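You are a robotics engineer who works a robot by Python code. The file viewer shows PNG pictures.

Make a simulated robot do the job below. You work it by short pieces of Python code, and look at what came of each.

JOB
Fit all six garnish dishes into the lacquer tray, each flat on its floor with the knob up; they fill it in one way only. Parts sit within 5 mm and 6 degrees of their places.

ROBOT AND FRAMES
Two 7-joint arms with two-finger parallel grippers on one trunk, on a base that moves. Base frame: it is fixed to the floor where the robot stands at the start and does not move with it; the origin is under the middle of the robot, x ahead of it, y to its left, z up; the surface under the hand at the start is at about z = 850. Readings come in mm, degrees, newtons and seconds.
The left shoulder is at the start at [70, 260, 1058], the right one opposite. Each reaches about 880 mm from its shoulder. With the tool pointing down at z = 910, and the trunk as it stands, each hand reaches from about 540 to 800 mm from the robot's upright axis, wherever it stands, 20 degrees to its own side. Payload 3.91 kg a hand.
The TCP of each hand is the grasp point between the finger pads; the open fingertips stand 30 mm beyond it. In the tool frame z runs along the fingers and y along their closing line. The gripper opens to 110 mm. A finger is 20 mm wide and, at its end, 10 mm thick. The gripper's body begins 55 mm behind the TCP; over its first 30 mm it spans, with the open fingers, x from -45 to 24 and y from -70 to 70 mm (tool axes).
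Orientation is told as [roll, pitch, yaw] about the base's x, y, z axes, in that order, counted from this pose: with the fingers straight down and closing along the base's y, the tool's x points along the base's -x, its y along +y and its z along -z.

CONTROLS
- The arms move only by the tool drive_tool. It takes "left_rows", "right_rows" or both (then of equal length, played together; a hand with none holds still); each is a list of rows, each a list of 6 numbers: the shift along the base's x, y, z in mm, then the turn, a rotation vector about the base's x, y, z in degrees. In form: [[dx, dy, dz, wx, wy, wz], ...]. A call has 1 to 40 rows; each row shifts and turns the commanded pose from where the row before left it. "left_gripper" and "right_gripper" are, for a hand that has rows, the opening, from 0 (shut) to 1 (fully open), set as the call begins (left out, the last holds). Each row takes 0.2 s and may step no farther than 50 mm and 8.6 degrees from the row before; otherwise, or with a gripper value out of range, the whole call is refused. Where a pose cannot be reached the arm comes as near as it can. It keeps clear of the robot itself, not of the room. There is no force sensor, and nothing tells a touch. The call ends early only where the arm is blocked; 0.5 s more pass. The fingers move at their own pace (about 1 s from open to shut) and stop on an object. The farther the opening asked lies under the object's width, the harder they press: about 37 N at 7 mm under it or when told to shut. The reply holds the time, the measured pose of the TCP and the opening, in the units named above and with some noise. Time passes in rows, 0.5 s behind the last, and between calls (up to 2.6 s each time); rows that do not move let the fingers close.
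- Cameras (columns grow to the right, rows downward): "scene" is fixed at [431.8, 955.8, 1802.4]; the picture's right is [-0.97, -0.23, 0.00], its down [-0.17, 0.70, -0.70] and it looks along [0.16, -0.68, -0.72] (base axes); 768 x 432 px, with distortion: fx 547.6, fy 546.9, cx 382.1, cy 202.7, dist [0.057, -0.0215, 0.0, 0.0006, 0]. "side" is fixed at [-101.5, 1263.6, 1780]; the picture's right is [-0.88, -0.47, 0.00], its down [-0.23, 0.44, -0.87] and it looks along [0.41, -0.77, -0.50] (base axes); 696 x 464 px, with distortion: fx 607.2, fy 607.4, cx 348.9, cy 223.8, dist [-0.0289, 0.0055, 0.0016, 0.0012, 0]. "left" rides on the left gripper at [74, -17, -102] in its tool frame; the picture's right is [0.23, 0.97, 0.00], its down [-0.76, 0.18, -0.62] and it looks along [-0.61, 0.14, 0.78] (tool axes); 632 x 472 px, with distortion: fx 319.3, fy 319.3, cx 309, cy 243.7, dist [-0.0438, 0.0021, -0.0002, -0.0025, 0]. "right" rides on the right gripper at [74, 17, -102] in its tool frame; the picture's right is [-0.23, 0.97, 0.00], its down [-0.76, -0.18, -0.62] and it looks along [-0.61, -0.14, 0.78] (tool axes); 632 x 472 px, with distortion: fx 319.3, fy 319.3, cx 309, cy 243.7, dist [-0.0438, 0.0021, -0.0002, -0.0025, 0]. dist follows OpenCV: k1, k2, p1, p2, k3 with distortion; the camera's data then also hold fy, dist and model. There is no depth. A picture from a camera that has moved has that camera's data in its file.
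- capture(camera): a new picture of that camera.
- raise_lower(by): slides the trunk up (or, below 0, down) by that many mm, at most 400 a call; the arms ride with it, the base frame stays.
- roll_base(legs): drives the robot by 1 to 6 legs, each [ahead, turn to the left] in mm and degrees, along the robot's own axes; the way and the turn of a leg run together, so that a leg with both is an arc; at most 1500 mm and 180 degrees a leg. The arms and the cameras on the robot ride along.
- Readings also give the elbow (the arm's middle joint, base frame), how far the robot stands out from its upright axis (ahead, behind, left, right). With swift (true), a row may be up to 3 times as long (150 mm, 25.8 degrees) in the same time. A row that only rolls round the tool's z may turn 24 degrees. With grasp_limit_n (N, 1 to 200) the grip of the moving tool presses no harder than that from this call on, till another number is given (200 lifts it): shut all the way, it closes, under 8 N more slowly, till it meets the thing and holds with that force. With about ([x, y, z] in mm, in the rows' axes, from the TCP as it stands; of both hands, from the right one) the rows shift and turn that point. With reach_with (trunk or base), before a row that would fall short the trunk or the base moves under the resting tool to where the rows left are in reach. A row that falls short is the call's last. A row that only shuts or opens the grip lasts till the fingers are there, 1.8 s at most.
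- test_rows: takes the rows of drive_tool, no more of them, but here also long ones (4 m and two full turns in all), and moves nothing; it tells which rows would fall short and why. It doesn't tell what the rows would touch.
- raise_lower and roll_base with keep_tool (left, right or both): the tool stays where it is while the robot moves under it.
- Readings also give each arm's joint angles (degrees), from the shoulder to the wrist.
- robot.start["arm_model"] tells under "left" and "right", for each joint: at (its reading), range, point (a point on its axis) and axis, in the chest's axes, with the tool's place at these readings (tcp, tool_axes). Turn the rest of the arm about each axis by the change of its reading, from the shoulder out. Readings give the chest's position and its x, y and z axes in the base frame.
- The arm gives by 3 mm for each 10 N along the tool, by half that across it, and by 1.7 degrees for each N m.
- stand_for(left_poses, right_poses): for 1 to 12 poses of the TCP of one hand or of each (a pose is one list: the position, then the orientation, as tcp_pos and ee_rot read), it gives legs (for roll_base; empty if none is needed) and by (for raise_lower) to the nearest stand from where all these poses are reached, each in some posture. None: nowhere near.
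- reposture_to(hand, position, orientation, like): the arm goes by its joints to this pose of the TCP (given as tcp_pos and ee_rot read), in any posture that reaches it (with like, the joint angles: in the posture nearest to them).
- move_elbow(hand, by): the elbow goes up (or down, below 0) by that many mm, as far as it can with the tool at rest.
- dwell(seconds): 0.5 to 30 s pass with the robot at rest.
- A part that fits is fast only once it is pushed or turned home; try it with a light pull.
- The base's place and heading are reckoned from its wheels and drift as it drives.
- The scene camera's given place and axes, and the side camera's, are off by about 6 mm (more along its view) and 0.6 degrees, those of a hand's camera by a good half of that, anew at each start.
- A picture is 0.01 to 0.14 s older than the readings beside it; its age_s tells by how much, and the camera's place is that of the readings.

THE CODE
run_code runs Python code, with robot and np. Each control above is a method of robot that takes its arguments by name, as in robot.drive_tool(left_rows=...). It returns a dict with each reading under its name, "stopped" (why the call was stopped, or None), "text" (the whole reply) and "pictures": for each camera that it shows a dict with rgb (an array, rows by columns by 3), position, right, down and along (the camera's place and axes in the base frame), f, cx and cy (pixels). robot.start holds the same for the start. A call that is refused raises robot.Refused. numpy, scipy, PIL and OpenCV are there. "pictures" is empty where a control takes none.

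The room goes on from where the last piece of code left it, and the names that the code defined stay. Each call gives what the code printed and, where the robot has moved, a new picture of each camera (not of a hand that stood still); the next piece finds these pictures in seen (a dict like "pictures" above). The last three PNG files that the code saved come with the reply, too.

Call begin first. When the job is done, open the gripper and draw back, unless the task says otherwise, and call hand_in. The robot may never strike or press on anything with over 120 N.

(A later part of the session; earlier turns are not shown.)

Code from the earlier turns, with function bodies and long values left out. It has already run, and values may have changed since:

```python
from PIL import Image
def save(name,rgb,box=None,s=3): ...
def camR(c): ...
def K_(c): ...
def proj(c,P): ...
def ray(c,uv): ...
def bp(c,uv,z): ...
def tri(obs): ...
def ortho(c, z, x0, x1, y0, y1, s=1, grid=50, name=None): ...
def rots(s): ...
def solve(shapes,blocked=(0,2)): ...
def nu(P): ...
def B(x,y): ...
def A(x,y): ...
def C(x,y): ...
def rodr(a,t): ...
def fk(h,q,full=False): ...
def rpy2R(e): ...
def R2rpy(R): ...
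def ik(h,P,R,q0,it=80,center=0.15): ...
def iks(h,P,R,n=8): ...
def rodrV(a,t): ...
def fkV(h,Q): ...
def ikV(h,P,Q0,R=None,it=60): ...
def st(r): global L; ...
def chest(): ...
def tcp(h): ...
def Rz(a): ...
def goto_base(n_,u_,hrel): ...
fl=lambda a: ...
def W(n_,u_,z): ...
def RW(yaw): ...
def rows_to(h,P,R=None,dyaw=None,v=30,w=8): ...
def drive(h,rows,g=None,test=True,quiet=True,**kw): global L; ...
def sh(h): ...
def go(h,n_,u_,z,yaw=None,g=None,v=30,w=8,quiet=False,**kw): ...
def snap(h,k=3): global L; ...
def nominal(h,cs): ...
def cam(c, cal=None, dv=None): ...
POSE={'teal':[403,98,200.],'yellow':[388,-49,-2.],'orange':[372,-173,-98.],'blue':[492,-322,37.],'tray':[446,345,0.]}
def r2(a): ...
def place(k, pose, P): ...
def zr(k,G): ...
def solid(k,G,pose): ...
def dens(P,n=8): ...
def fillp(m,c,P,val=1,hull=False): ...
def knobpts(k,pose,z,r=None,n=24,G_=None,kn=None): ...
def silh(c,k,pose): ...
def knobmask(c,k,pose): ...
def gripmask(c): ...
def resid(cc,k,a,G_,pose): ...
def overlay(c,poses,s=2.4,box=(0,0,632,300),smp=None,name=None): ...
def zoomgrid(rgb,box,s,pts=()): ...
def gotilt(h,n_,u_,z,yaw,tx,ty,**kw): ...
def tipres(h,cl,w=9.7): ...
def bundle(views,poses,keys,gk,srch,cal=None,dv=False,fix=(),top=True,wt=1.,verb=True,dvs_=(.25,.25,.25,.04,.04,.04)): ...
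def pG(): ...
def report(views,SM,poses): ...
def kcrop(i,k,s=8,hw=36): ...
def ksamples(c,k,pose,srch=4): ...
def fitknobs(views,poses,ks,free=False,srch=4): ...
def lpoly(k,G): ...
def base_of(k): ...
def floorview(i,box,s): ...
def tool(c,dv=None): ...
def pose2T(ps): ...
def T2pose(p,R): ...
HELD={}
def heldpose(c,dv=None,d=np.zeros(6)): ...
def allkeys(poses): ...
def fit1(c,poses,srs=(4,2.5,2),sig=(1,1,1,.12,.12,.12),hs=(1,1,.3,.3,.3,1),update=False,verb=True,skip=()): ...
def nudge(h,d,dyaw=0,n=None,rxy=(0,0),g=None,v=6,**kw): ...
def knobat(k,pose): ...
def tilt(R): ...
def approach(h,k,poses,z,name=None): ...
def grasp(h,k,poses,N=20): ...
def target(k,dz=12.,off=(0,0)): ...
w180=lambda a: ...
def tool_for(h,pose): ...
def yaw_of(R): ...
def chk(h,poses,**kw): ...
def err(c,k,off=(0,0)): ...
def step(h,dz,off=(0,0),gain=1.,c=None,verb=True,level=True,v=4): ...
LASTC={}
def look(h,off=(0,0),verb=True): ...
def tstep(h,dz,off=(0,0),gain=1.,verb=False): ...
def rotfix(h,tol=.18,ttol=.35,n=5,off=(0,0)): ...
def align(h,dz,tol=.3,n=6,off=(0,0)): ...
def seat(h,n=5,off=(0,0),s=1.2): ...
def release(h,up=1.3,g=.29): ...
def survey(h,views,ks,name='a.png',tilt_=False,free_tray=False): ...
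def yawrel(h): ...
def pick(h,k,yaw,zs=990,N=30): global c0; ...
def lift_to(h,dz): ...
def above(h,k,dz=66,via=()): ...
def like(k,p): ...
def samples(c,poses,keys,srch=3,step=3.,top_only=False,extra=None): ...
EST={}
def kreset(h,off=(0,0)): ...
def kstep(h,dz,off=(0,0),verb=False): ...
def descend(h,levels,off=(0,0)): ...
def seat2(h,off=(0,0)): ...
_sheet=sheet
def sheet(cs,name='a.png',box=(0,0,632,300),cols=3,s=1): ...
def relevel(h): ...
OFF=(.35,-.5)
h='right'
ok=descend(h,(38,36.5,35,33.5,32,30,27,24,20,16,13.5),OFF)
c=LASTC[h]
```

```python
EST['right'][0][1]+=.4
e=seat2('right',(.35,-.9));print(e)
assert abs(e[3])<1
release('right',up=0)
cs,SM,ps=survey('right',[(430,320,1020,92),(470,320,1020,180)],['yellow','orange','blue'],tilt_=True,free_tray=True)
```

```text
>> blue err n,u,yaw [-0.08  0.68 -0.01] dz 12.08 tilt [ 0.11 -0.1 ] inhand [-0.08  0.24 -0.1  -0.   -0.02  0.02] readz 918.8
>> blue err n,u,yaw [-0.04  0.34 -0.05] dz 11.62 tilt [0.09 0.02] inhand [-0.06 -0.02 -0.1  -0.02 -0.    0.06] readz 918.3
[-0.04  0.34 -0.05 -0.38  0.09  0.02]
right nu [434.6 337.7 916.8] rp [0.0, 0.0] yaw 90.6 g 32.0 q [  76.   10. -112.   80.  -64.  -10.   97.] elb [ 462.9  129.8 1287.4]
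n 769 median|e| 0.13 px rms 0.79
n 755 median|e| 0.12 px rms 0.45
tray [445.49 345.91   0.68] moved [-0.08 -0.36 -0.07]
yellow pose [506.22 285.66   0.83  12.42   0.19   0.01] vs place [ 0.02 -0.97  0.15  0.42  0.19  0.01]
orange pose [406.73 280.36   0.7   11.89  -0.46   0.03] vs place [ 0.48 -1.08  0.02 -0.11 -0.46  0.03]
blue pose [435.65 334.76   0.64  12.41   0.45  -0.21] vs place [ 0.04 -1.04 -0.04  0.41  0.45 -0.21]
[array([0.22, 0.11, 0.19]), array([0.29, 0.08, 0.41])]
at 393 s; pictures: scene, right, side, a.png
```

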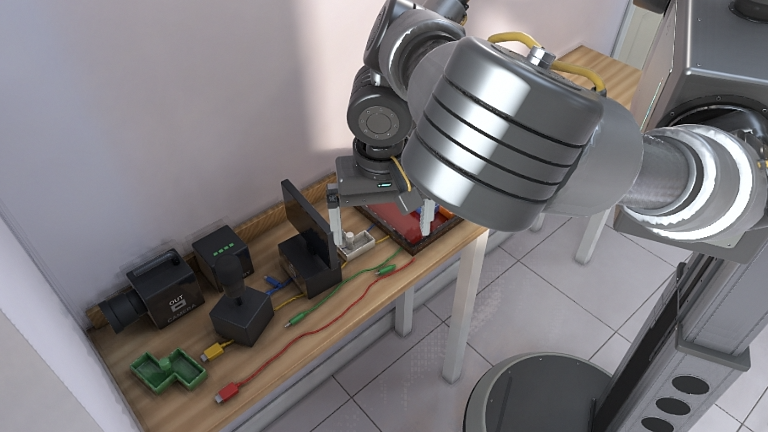

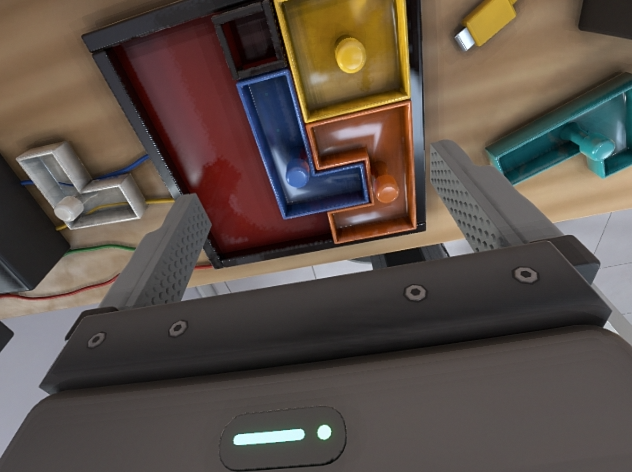

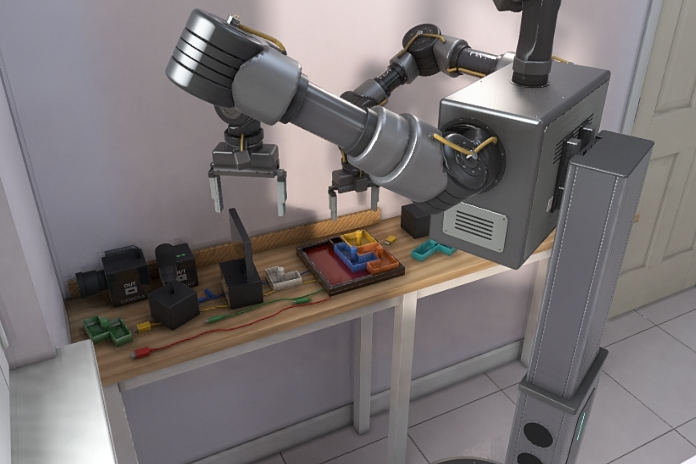

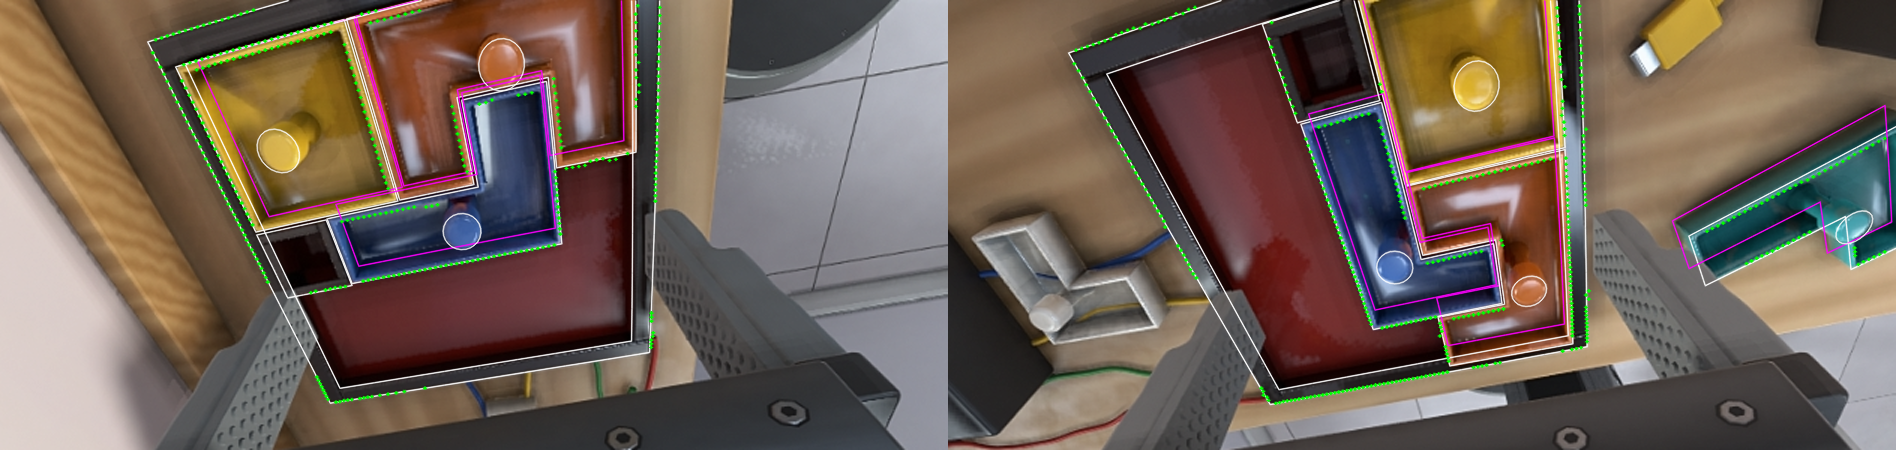

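```python
print(HELD); sh('right')
for k in('yellow','orange','blue'): POSE[k][3]=12.2
go('right',410,150,1010,90,quiet=True)
pick('right','teal',34,zs=985)
relevel('right')
```

```text
{}
right nu [ 469.9  319.  1019.5] rp [-0.1, -0.3] yaw 180.2 g 110.0 q [  96.   13. -124.   92.  -57.    5.   16.] elb [ 478.5  119.6 1408.9]
right nu [400.7 100.9 986.2] rp [-0.1, -0.2] yaw 33.9 g 36.4 q [  86.   45. -121.  126.  -63.  -21.  160.] elb [ 485.5  -92.5 1353.9]
right nu [401.1  99.6 941.5] rp [-0.1, -0.1] yaw 33.9 g 36.4 q [  80.   45. -121.  120.  -59.  -25.  154.] elb [ 482.   -92.4 1322.8]
 dv [-1.03 -0.75 -0.3   0.    0.   -0.01] inhand  
   teal[3:0.0(16) 4:-0.2(19) 5:-0.0(36)] teal_in[2:-0.2(28) 3:0.1(17) 4:-0.1(12)] orange_in[4:0.8(18) 5:1.0(12)]
 true tcp [400.03  98.78 941.35] knob - grip point [1.36 1.5 ] tilt fix [0.03 0.13]
right nu [400.8  98.8 906.9] rp [-0.1, -0.1] yaw 33.9 g 36.4 q [  76.   43. -122.  115.  -54.  -26.  149.] elb [ 479.1  -85.  1301.7]
 dv [ 1.42  0.41 -0.34  0.   -0.    0.  ] inhand  
   teal[3:-0.1(16) 4:0.1(10) 5:-0.1(31)] teal_in[2:0.2(20) 3:0.2(17) 4:0.2(12)]
 true tcp [402.24  98.98 906.56] knob - grip point [-0.86  1.3 ] tilt fix [0.03 0.14]
 dv [-0.54 -0.21  0.45  0.    0.    0.  ] inhand  
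   teal[3:0.1(16) 4:0.0(10) 5:-0.0(31)] teal_in[2:0.4(18) 3:0.2(17) 4:-0.2(12)]
 true tcp [401.71  99.73 906.25] knob - grip point [-0.32  0.55] tilt fix [0.03 0.14]
right nu [402.7 100.2 905.6] rp [0.2, -0.1] yaw 33.9 g 17.0 q [  76.   43. -122.  115.  -54.  -26.  149.] elb [ 477.7  -85.1 1302.6]
 dv [ 0.  0.  0. -0. -0.  0.] inhand [-0.22 -0.64  0.01  0.03 -0.03  0.11] 
   teal[3:0.0(16) 4:-0.2(12) 5:-0.0(36)] teal_in[2:0.3(19) 3:-0.0(17) 4:0.0(12)]
[ 400.33   99.2  -158.32   -0.46    0.03    0.04] [ 2.57  0.31 36.17]
 dv [ 0.  0. -0. -0. -0. -0.] inhand [-0.    0.   -0.03  0.06 -0.09 -0.02] 
   teal[3:0.0(16) 4:-0.2(12) 5:-0.0(36)] teal_in[2:0.3(18) 3:0.0(17) 4:0.0(12)]
   teal [ 399.87   99.74 -158.4     3.57    0.09    0.04] g 17.0
 dv [ 0.02  0.13  0.16  0.    0.   -0.  ] inhand [ 0.   -0.   -0.03  0.04 -0.05 -0.02] 
   orange_in[4:-0.0(6)] teal[3:0.0(16) 4:-0.1(12) 5:-0.0(36)] teal_in[2:0.3(19) 3:0.0(17) 4:-0.1(13)]
   teal [ 399.59   99.59 -158.4    13.73    0.08    0.  ] g 17.0
 dv [-0.01  0.09  0.11  0.    0.   -0.  ] inhand [ 0.   -0.02  0.02  0.01 -0.    0.  ] 
   orange_in[4:0.0(6)] teal[3:0.0(16) 4:-0.1(12) 5:-0.0(36)] teal_in[2:0.2(19) 3:0.1(17) 4:-0.0(13)]
[ 2.57  0.29 36.15]
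at 412 s; pictures: scene, right, side, a.png
```

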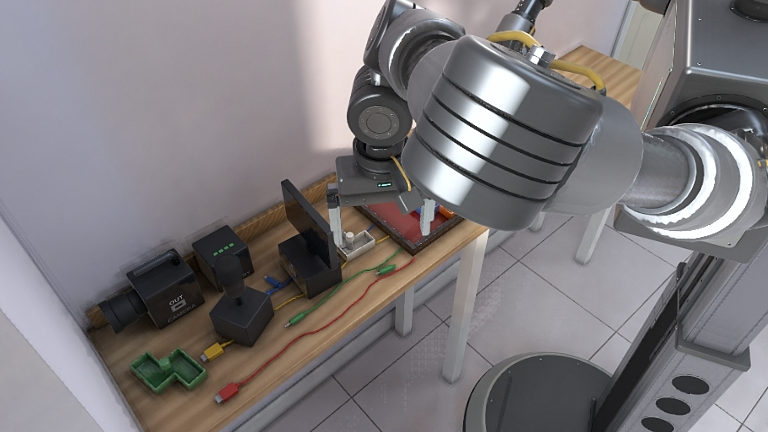

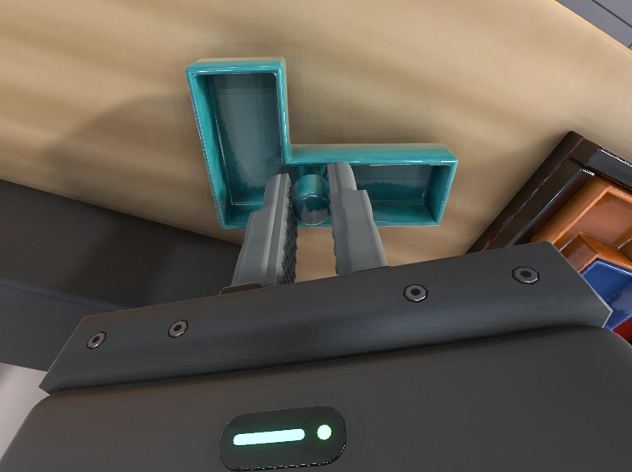

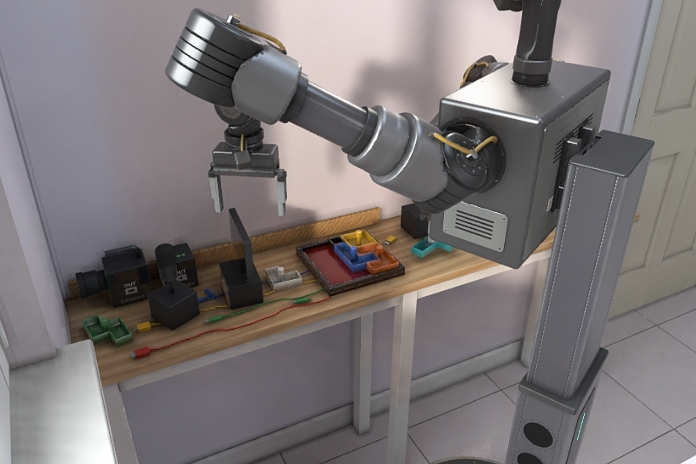

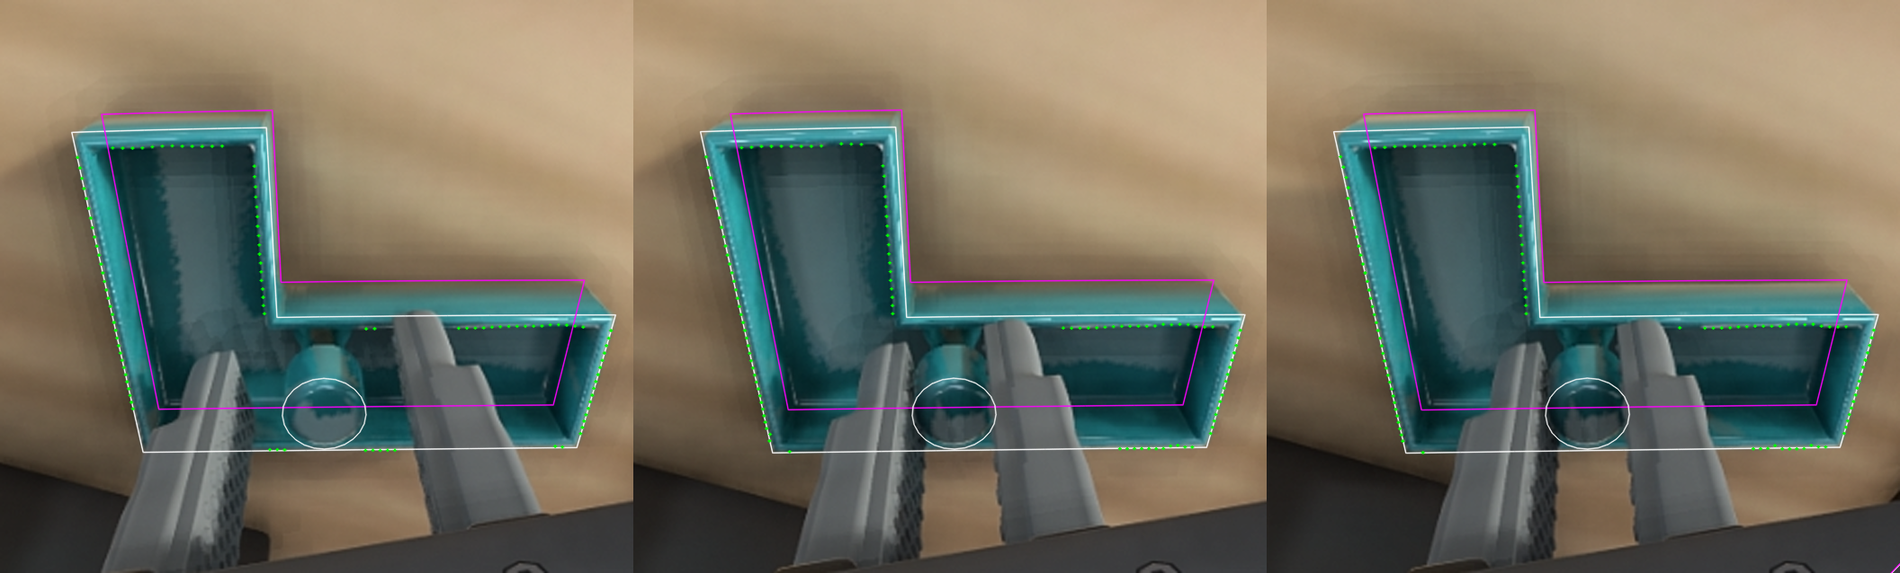

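```python
lift_to('right',76);c=chk('right',POSE)
c=above('right','teal',76,[(385,150,193)])
OFF=(-.35,0.1)
c=step('right',42,OFF);rotfix('right',off=OFF)
c=LASTC['right'];overlay(c,c['poses'],3,(60,0,560,300),c['sm'],'a.png');
```

```text
dv [-0.07  0.56  0.33  0.   -0.    0.  ] inhand [-0.04  0.01  0.04  0.01 -0.01 -0.02] 
   orange[3:-0.3(10)] orange_in[4:-0.1(33) 5:0.1(32)] teal[3:-0.0(14) 4:-0.1(12) 5:0.1(36)] teal_in[2:0.3(19) 3:0.0(17) 4:-0.1(13)]
   teal [ 399.     98.58 -158.28   74.84   -0.06    0.1 ] g 17.0
right nu [384.3 150.5 981.7] rp [-0.1, 0.1] yaw 193.2 g 17.0 q [  88.   34. -124.  125.  -61.  -20.   10.] elb [ 496.7  -22.9 1362.7]
right nu [373.6 395.8 979.7] rp [0.0, 0.1] yaw 193.1 g 17.0 q [  87.   -0. -117.   89.  -63.   -2.   13.] elb [ 438.8  197.7 1353.5]
 dv [-1.27 -0.2   0.47 -0.    0.01 -0.01] inhand [ 0.02  0.12  0.11  0.03  0.01 -0.18] 
   tray[1:0.0(49) 2:0.2(26) 3:-0.1(8)] orange[1:-0.1(39) 2:0.3(23) 6:0.0(5)] orange_in[1:0.1(9) 2:-0.5(17) 3:-0.1(4)] blue[4:-0.2(14)] blue_in[2:-0.1(15) 5:0.1(25)] teal[3:0.6(16) 4:-0.0(7) 5:-0.0(34)] teal_in[2:0.2(20) 3:0.1(17) 4:-0.1(13)]
>> teal err n,u,yaw [-0.17  0.65  0.39] dz 74.01 tilt [0.24 0.  ] inhand [ 0.02  0.12  0.11  0.03  0.01 -0.18] readz 979.7
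 dv [ 1.36 -0.31 -0.68  0.    0.    0.  ] inhand [ 0.04  0.13  0.11  0.04  0.02 -0.2 ] 
   tray[1:-0.0(14) 2:0.0(35)] orange[1:-0.0(28) 2:0.2(32) 6:-0.1(4)] orange_in[1:0.0(9) 2:-0.2(17)] blue[4:-0.2(18)] blue_in[2:-0.2(13) 5:0.1(25)] teal[3:0.0(16) 4:0.4(11) 5:-0.0(36)] teal_in[2:0.0(21) 3:0.0(17) 4:-0.1(13)]
>> teal err n,u,yaw [-0.23  0.59 -0.08] dz 42.71 tilt [0.34 0.06] inhand [ 0.04  0.13  0.11  0.04  0.02 -0.2 ] readz 949.5
at 431 s; pictures: scene, right, side, a.png
```

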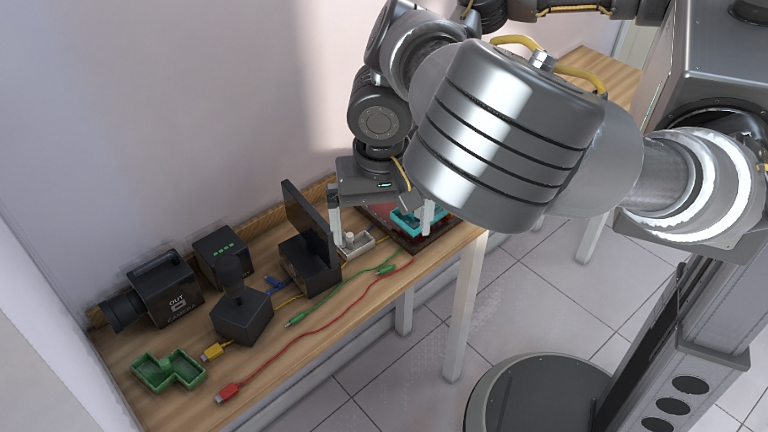

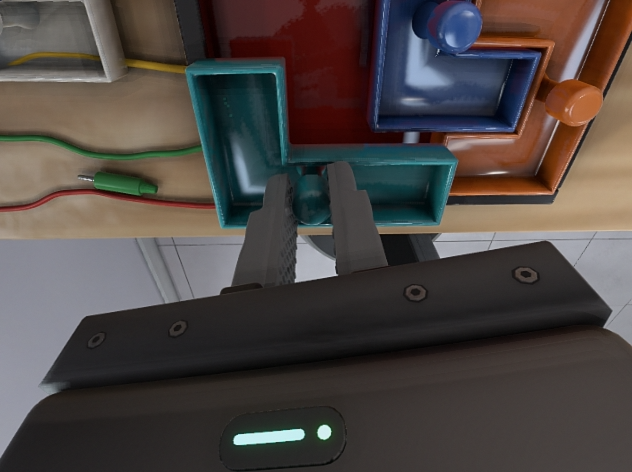

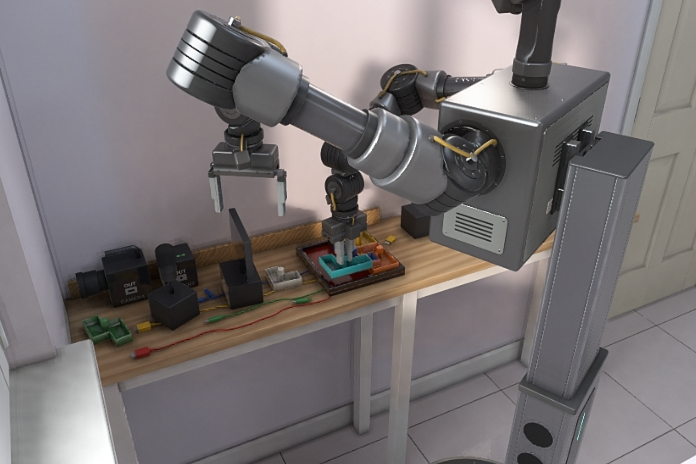

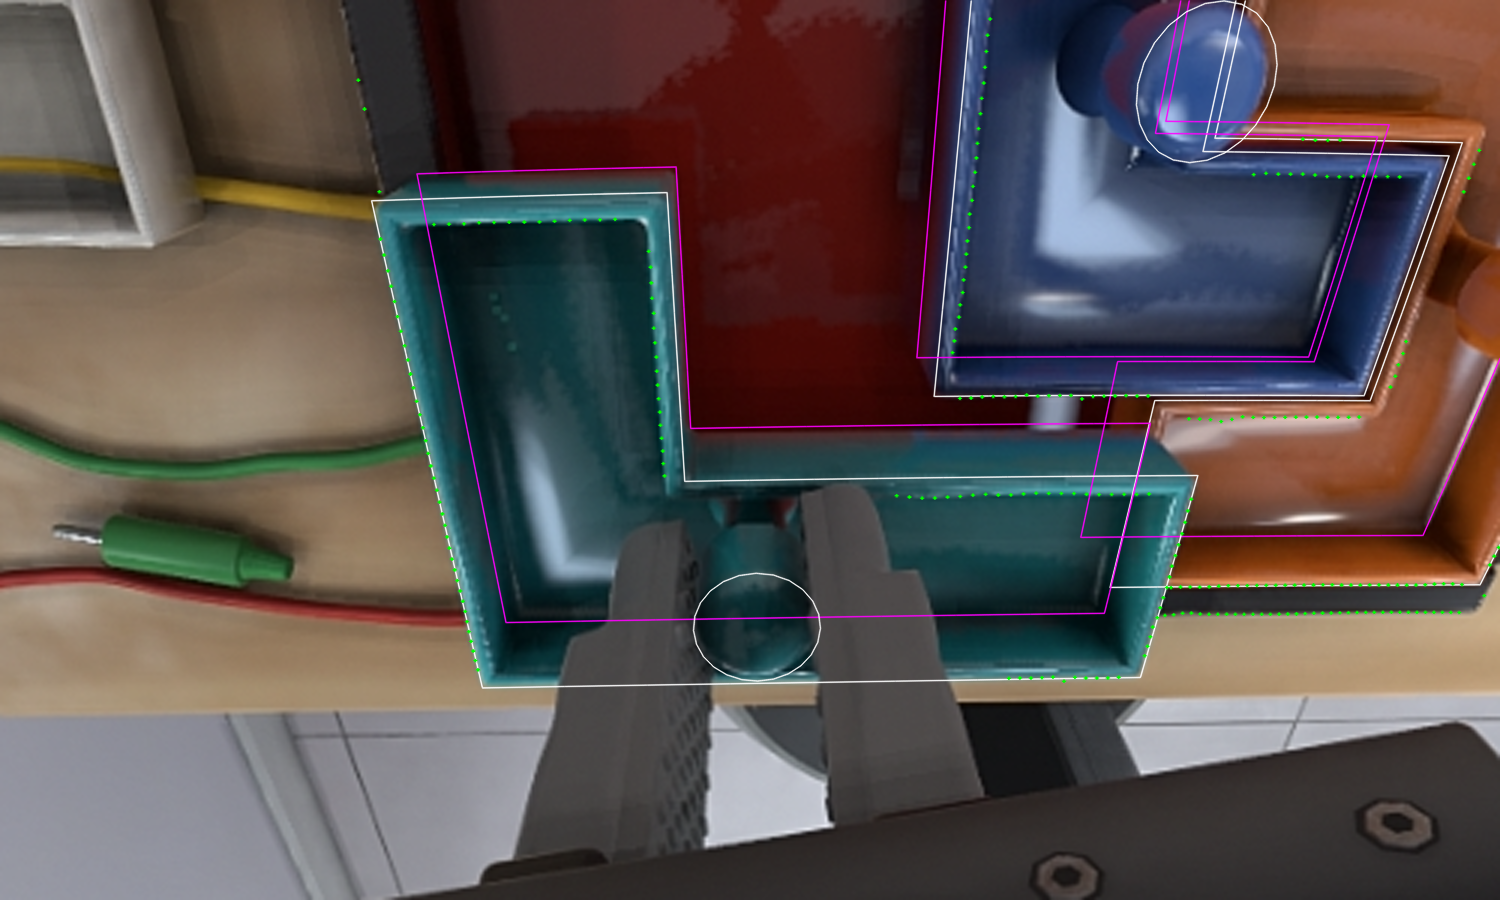

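```python
h='right';OFF=(-.2,-.2);kreset(h,OFF)
ok=descend(h,(39,37,35,33,30,27,25,23,21,18,15,13.5),OFF);c=LASTC[h];print(ok)
overlay(c,c['poses'],3,(60,0,560,300),c['sm'],'a.png');
```

```text
>> teal err n,u,yaw [ 0.69  0.6  -0.07] dz 39.09 tilt [0.34 0.05] inhand [ 0.04  0.13  0.12  0.04  0.02 -0.21] readz 945.1
>> teal err n,u,yaw [ 0.3   0.42 -0.08] dz 36.73 tilt [0.33 0.05] inhand [ 0.02  0.16  0.17  0.03  0.02 -0.21] readz 943.2
>> teal err n,u,yaw [-0.32 -0.28 -0.05] dz 34.93 tilt [0.32 0.05] inhand [ 0.02  0.17  0.18  0.02  0.02 -0.24] readz 940.8
>> teal err n,u,yaw [ 0.75 -0.59 -0.05] dz 33.32 tilt [0.34 0.05] inhand [ 0.04  0.13  0.11  0.04  0.03 -0.23] readz 940.0
>> teal err n,u,yaw [ 0.43  0.58 -0.05] dz 29.88 tilt [0.33 0.05] inhand [ 0.04  0.12  0.11  0.04  0.03 -0.24] readz 935.7
>> teal err n,u,yaw [ 0.51  0.93 -0.03] dz 26.16 tilt [0.33 0.05] inhand [ 0.05  0.13  0.08  0.04  0.02 -0.26] readz 931.5
>> teal err n,u,yaw [-0.    0.45 -0.02] dz 24.61 tilt [0.33 0.05] inhand [ 0.05  0.13  0.07  0.03  0.02 -0.26] readz 930.2
>> teal err n,u,yaw [ 0.46 -0.82 -0.03] dz 22.78 tilt [0.33 0.05] inhand [ 0.05  0.12  0.11  0.04  0.03 -0.26] readz 927.8
>> teal err n,u,yaw [-0.67 -0.58 -0.01] dz 20.58 tilt [0.33 0.05] inhand [ 0.06  0.16  0.05  0.03  0.03 -0.28] readz 926.3
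>> teal err n,u,yaw [-0.24 -0.24 -0.01] dz 17.13 tilt [0.33 0.07] inhand [ 0.05  0.15  0.03  0.03  0.   -0.28] readz 923.7
>> teal err n,u,yaw [ 0.14  0.21 -0.  ] dz 15.07 tilt [0.32 0.07] inhand [ 0.05  0.15  0.01  0.03 -0.   -0.28] readz 921.1
>> teal err n,u,yaw [-0.03  0.21 -0.05] dz 12.84 tilt [0.35 0.06] inhand [ 0.03  0.09  0.14  0.05  0.01 -0.23] readz 919.8
True
at 451 s; pictures: scene, right, side, a.png
```

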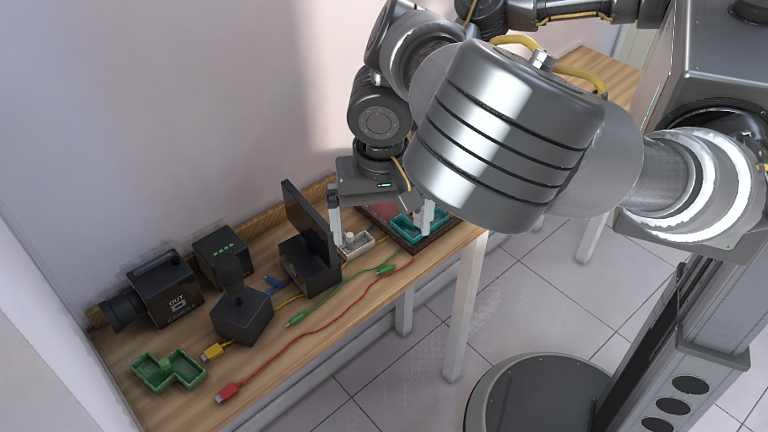

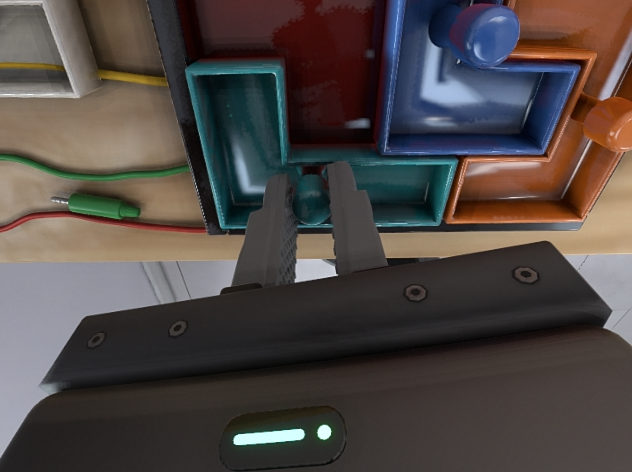

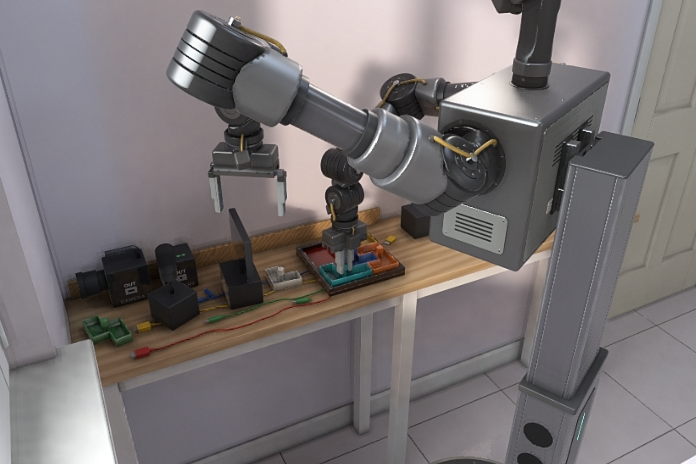

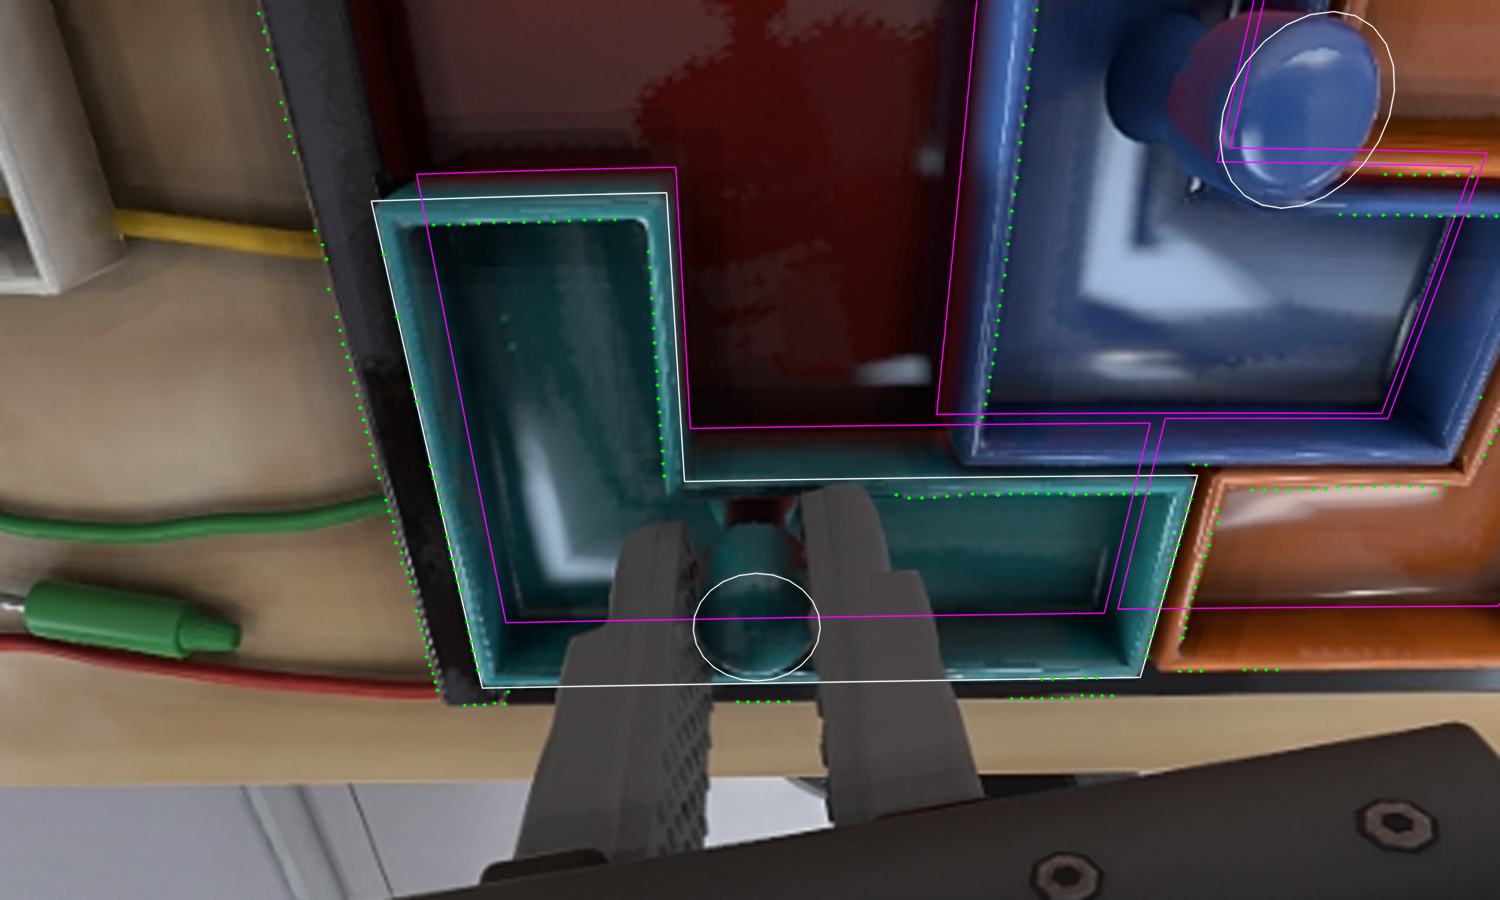

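```python
EST['right'][0][:2]+=[.5,-.7]
e=seat2('right',(-.7,.5));print(e)
assert abs(e[3])<1
release('right',up=0)
cs,SM,ps=survey('right',[(460,380,1030,190),(440,400,1040,265),(430,340,1040,95)],['yellow','orange','blue','teal'],free_tray=True)
```

```text
>> teal err n,u,yaw [-0.14  0.62 -0.06] dz 12.12 tilt [0.34 0.07] inhand [ 0.01  0.1   0.13  0.04  0.01 -0.22] readz 919.2
>> teal err n,u,yaw [ 0.46  0.11 -0.09] dz 11.81 tilt [0.23 0.05] inhand [ 0.    0.1   0.12  0.04  0.   -0.2 ] readz 917.9
[ 0.46  0.11 -0.09 -0.19  0.23  0.05]
right nu [372.7 397.2 916.9] rp [0.0, 0.0] yaw 192.6 g 31.8 q [  80.   -2. -120.   80.  -59.   -5.    8.] elb [ 428.9  205.9 1304.2]
n 1165 median|e| 0.14 px rms 0.88
n 1143 median|e| 0.13 px rms 0.52
tray [446.32 346.45   0.76] moved [0.83 0.54 0.08]
yellow pose [506.86 286.48   0.83  12.78] vs place [-0.25 -0.77  0.07  0.78]
orange pose [407.4  280.66   0.62  11.97] vs place [ 0.23 -1.27 -0.14 -0.03]
blue pose [436.18 335.5    0.79  12.33] vs place [-0.27 -0.82  0.03  0.33]
teal pose [375.72 396.13   0.52  12.5 ] vs place [ 0.05  0.61 -0.24  0.5 ]
[array([ 0.3 , -0.1 ,  0.63]), array([-0.65, -0.05, -0.55]), array([ 0.35,  0.16, -0.61])]
at 470 s; pictures: scene, right, side, a.png
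```

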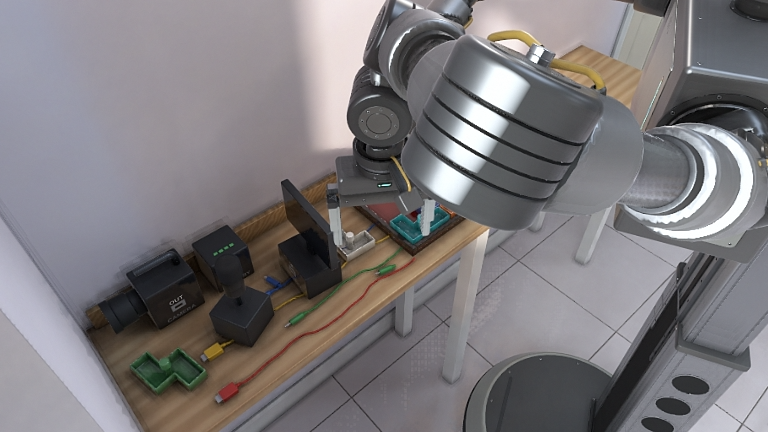

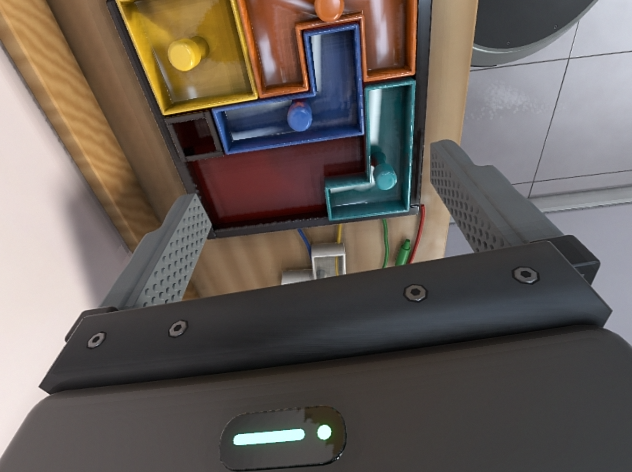

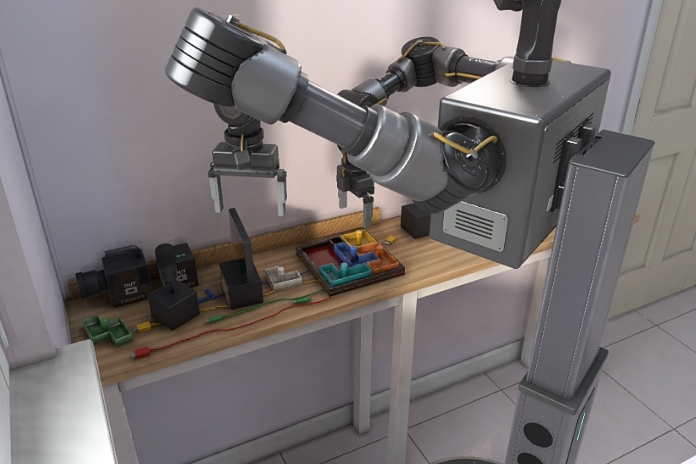

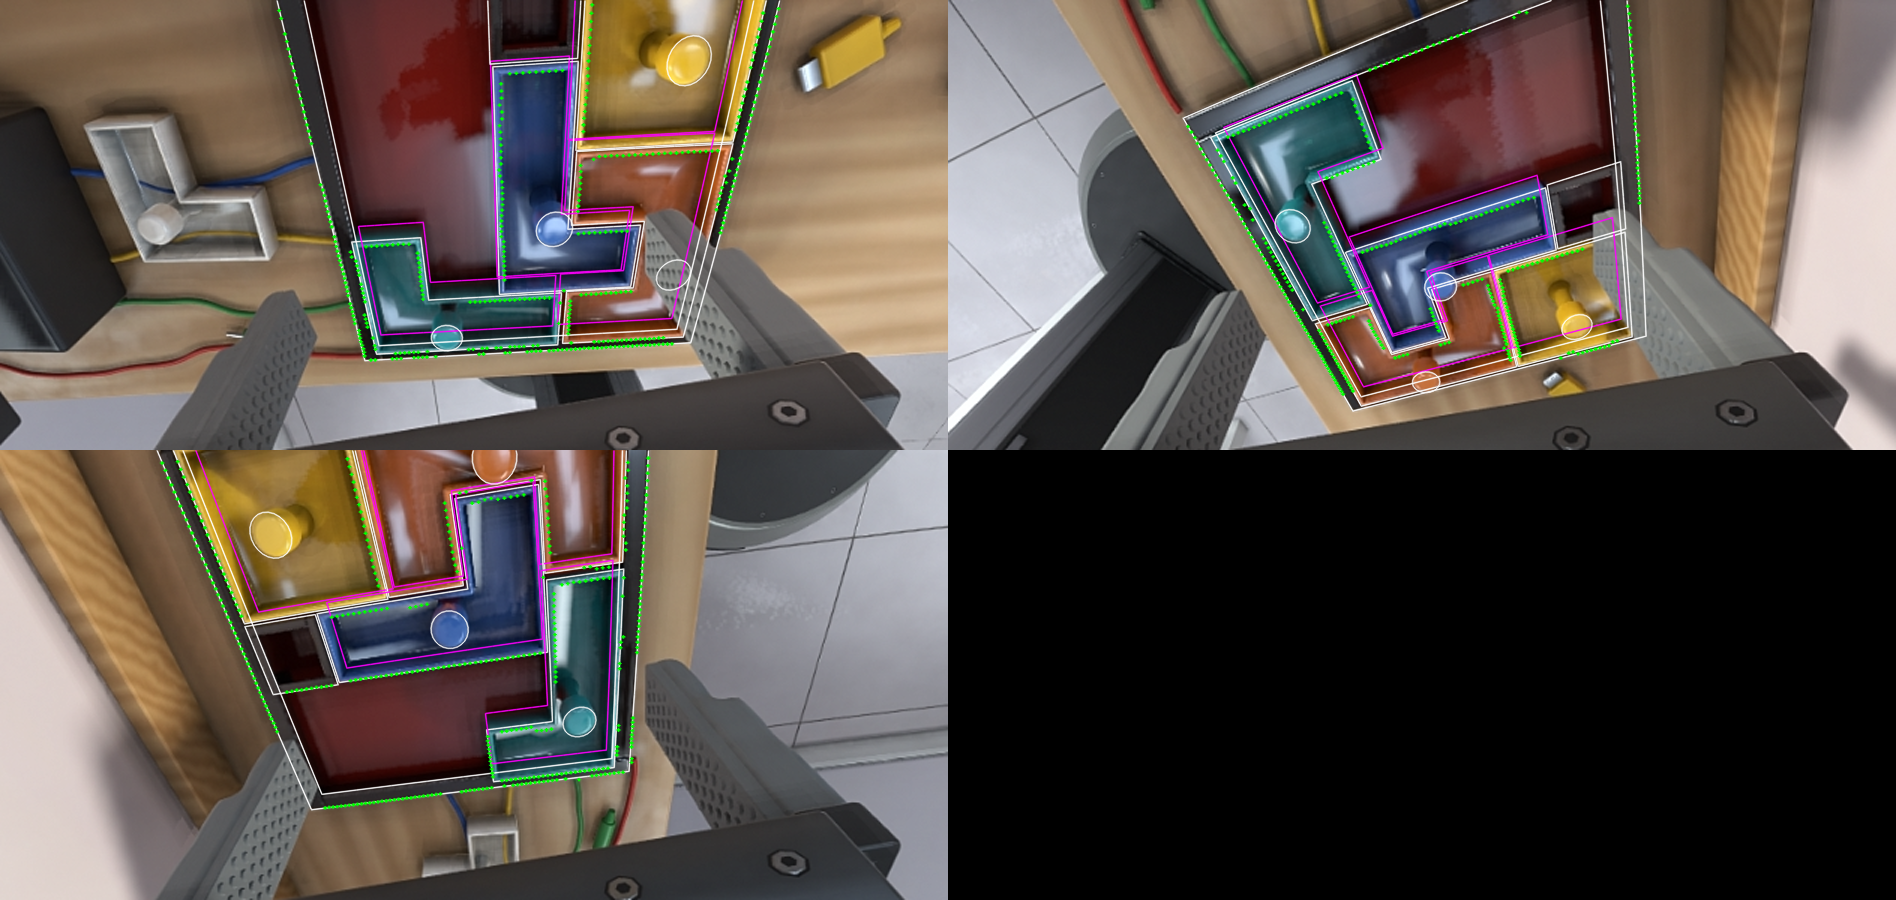

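```python
REL={k:np.r_[r2(-POSE['tray'][2])@(POSE[k][:2]-POSE['tray'][:2]),POSE[k][2]-POSE['tray'][2]] for k in('yellow','orange','blue','teal')};print(REL)
cp,cR=chest();P=nu(cR@np.array([420,-190,0.])+cp);print(P)
go('right',430,300,1200,95,v=30);go('right',P[0],P[1],1220,100)
print(L['stands out'])
cs_=robot.capture(camera='scene')['pictures']['scene'];cd_=robot.capture(camera='side')['pictures']['side'];cl_=robot.capture(camera='left')['pictures']['left']
Image.fromarray(np.hstack([zoomgrid(cs_['rgb'],(310,60,450,260),5),zoomgrid(cd_['rgb'],(180,40,320,240),5)])).save('a.png')
sh('left')
save('b.png',cl_['rgb'],(200,20,632,330),4)
```

```text
{'yellow': array([ 59.74, -60.76,   0.07]), 'orange': array([-39.79, -65.27,  -0.14]), 'blue': array([-10.29, -10.81,   0.03]), 'teal': array([-69.94,  50.61,  -0.24])}
[ 398.9  223.7 1389.8]
right nu [ 431.7  301.  1197.1] rp [0.1, -0.3] yaw 95.1 g 110.0 q [ 114.   19. -111.  110.  -70.   17.  112.] elb [ 461.9   70.5 1529.8]
right nu [ 398.7  223.  1222.1] rp [0.3, -0.2] yaw 99.8 g 110.0 q [ 119.   29. -109.  128.  -70.   17.  115.] elb [ 465.6    2.1 1552.5]
[497.0, 284.0, 591.0, 490.0]
left nu [ 167.6  688.5 1262. ] rp [-0.1, -0.2] yaw -32.7 g 110.2 q [ 137.   45. -129.  125.  -69.   24.  103.] elb [ -48.   781.8 1585.7]
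at 473 s; pictures: scene, right, side, a.png, b.png
```

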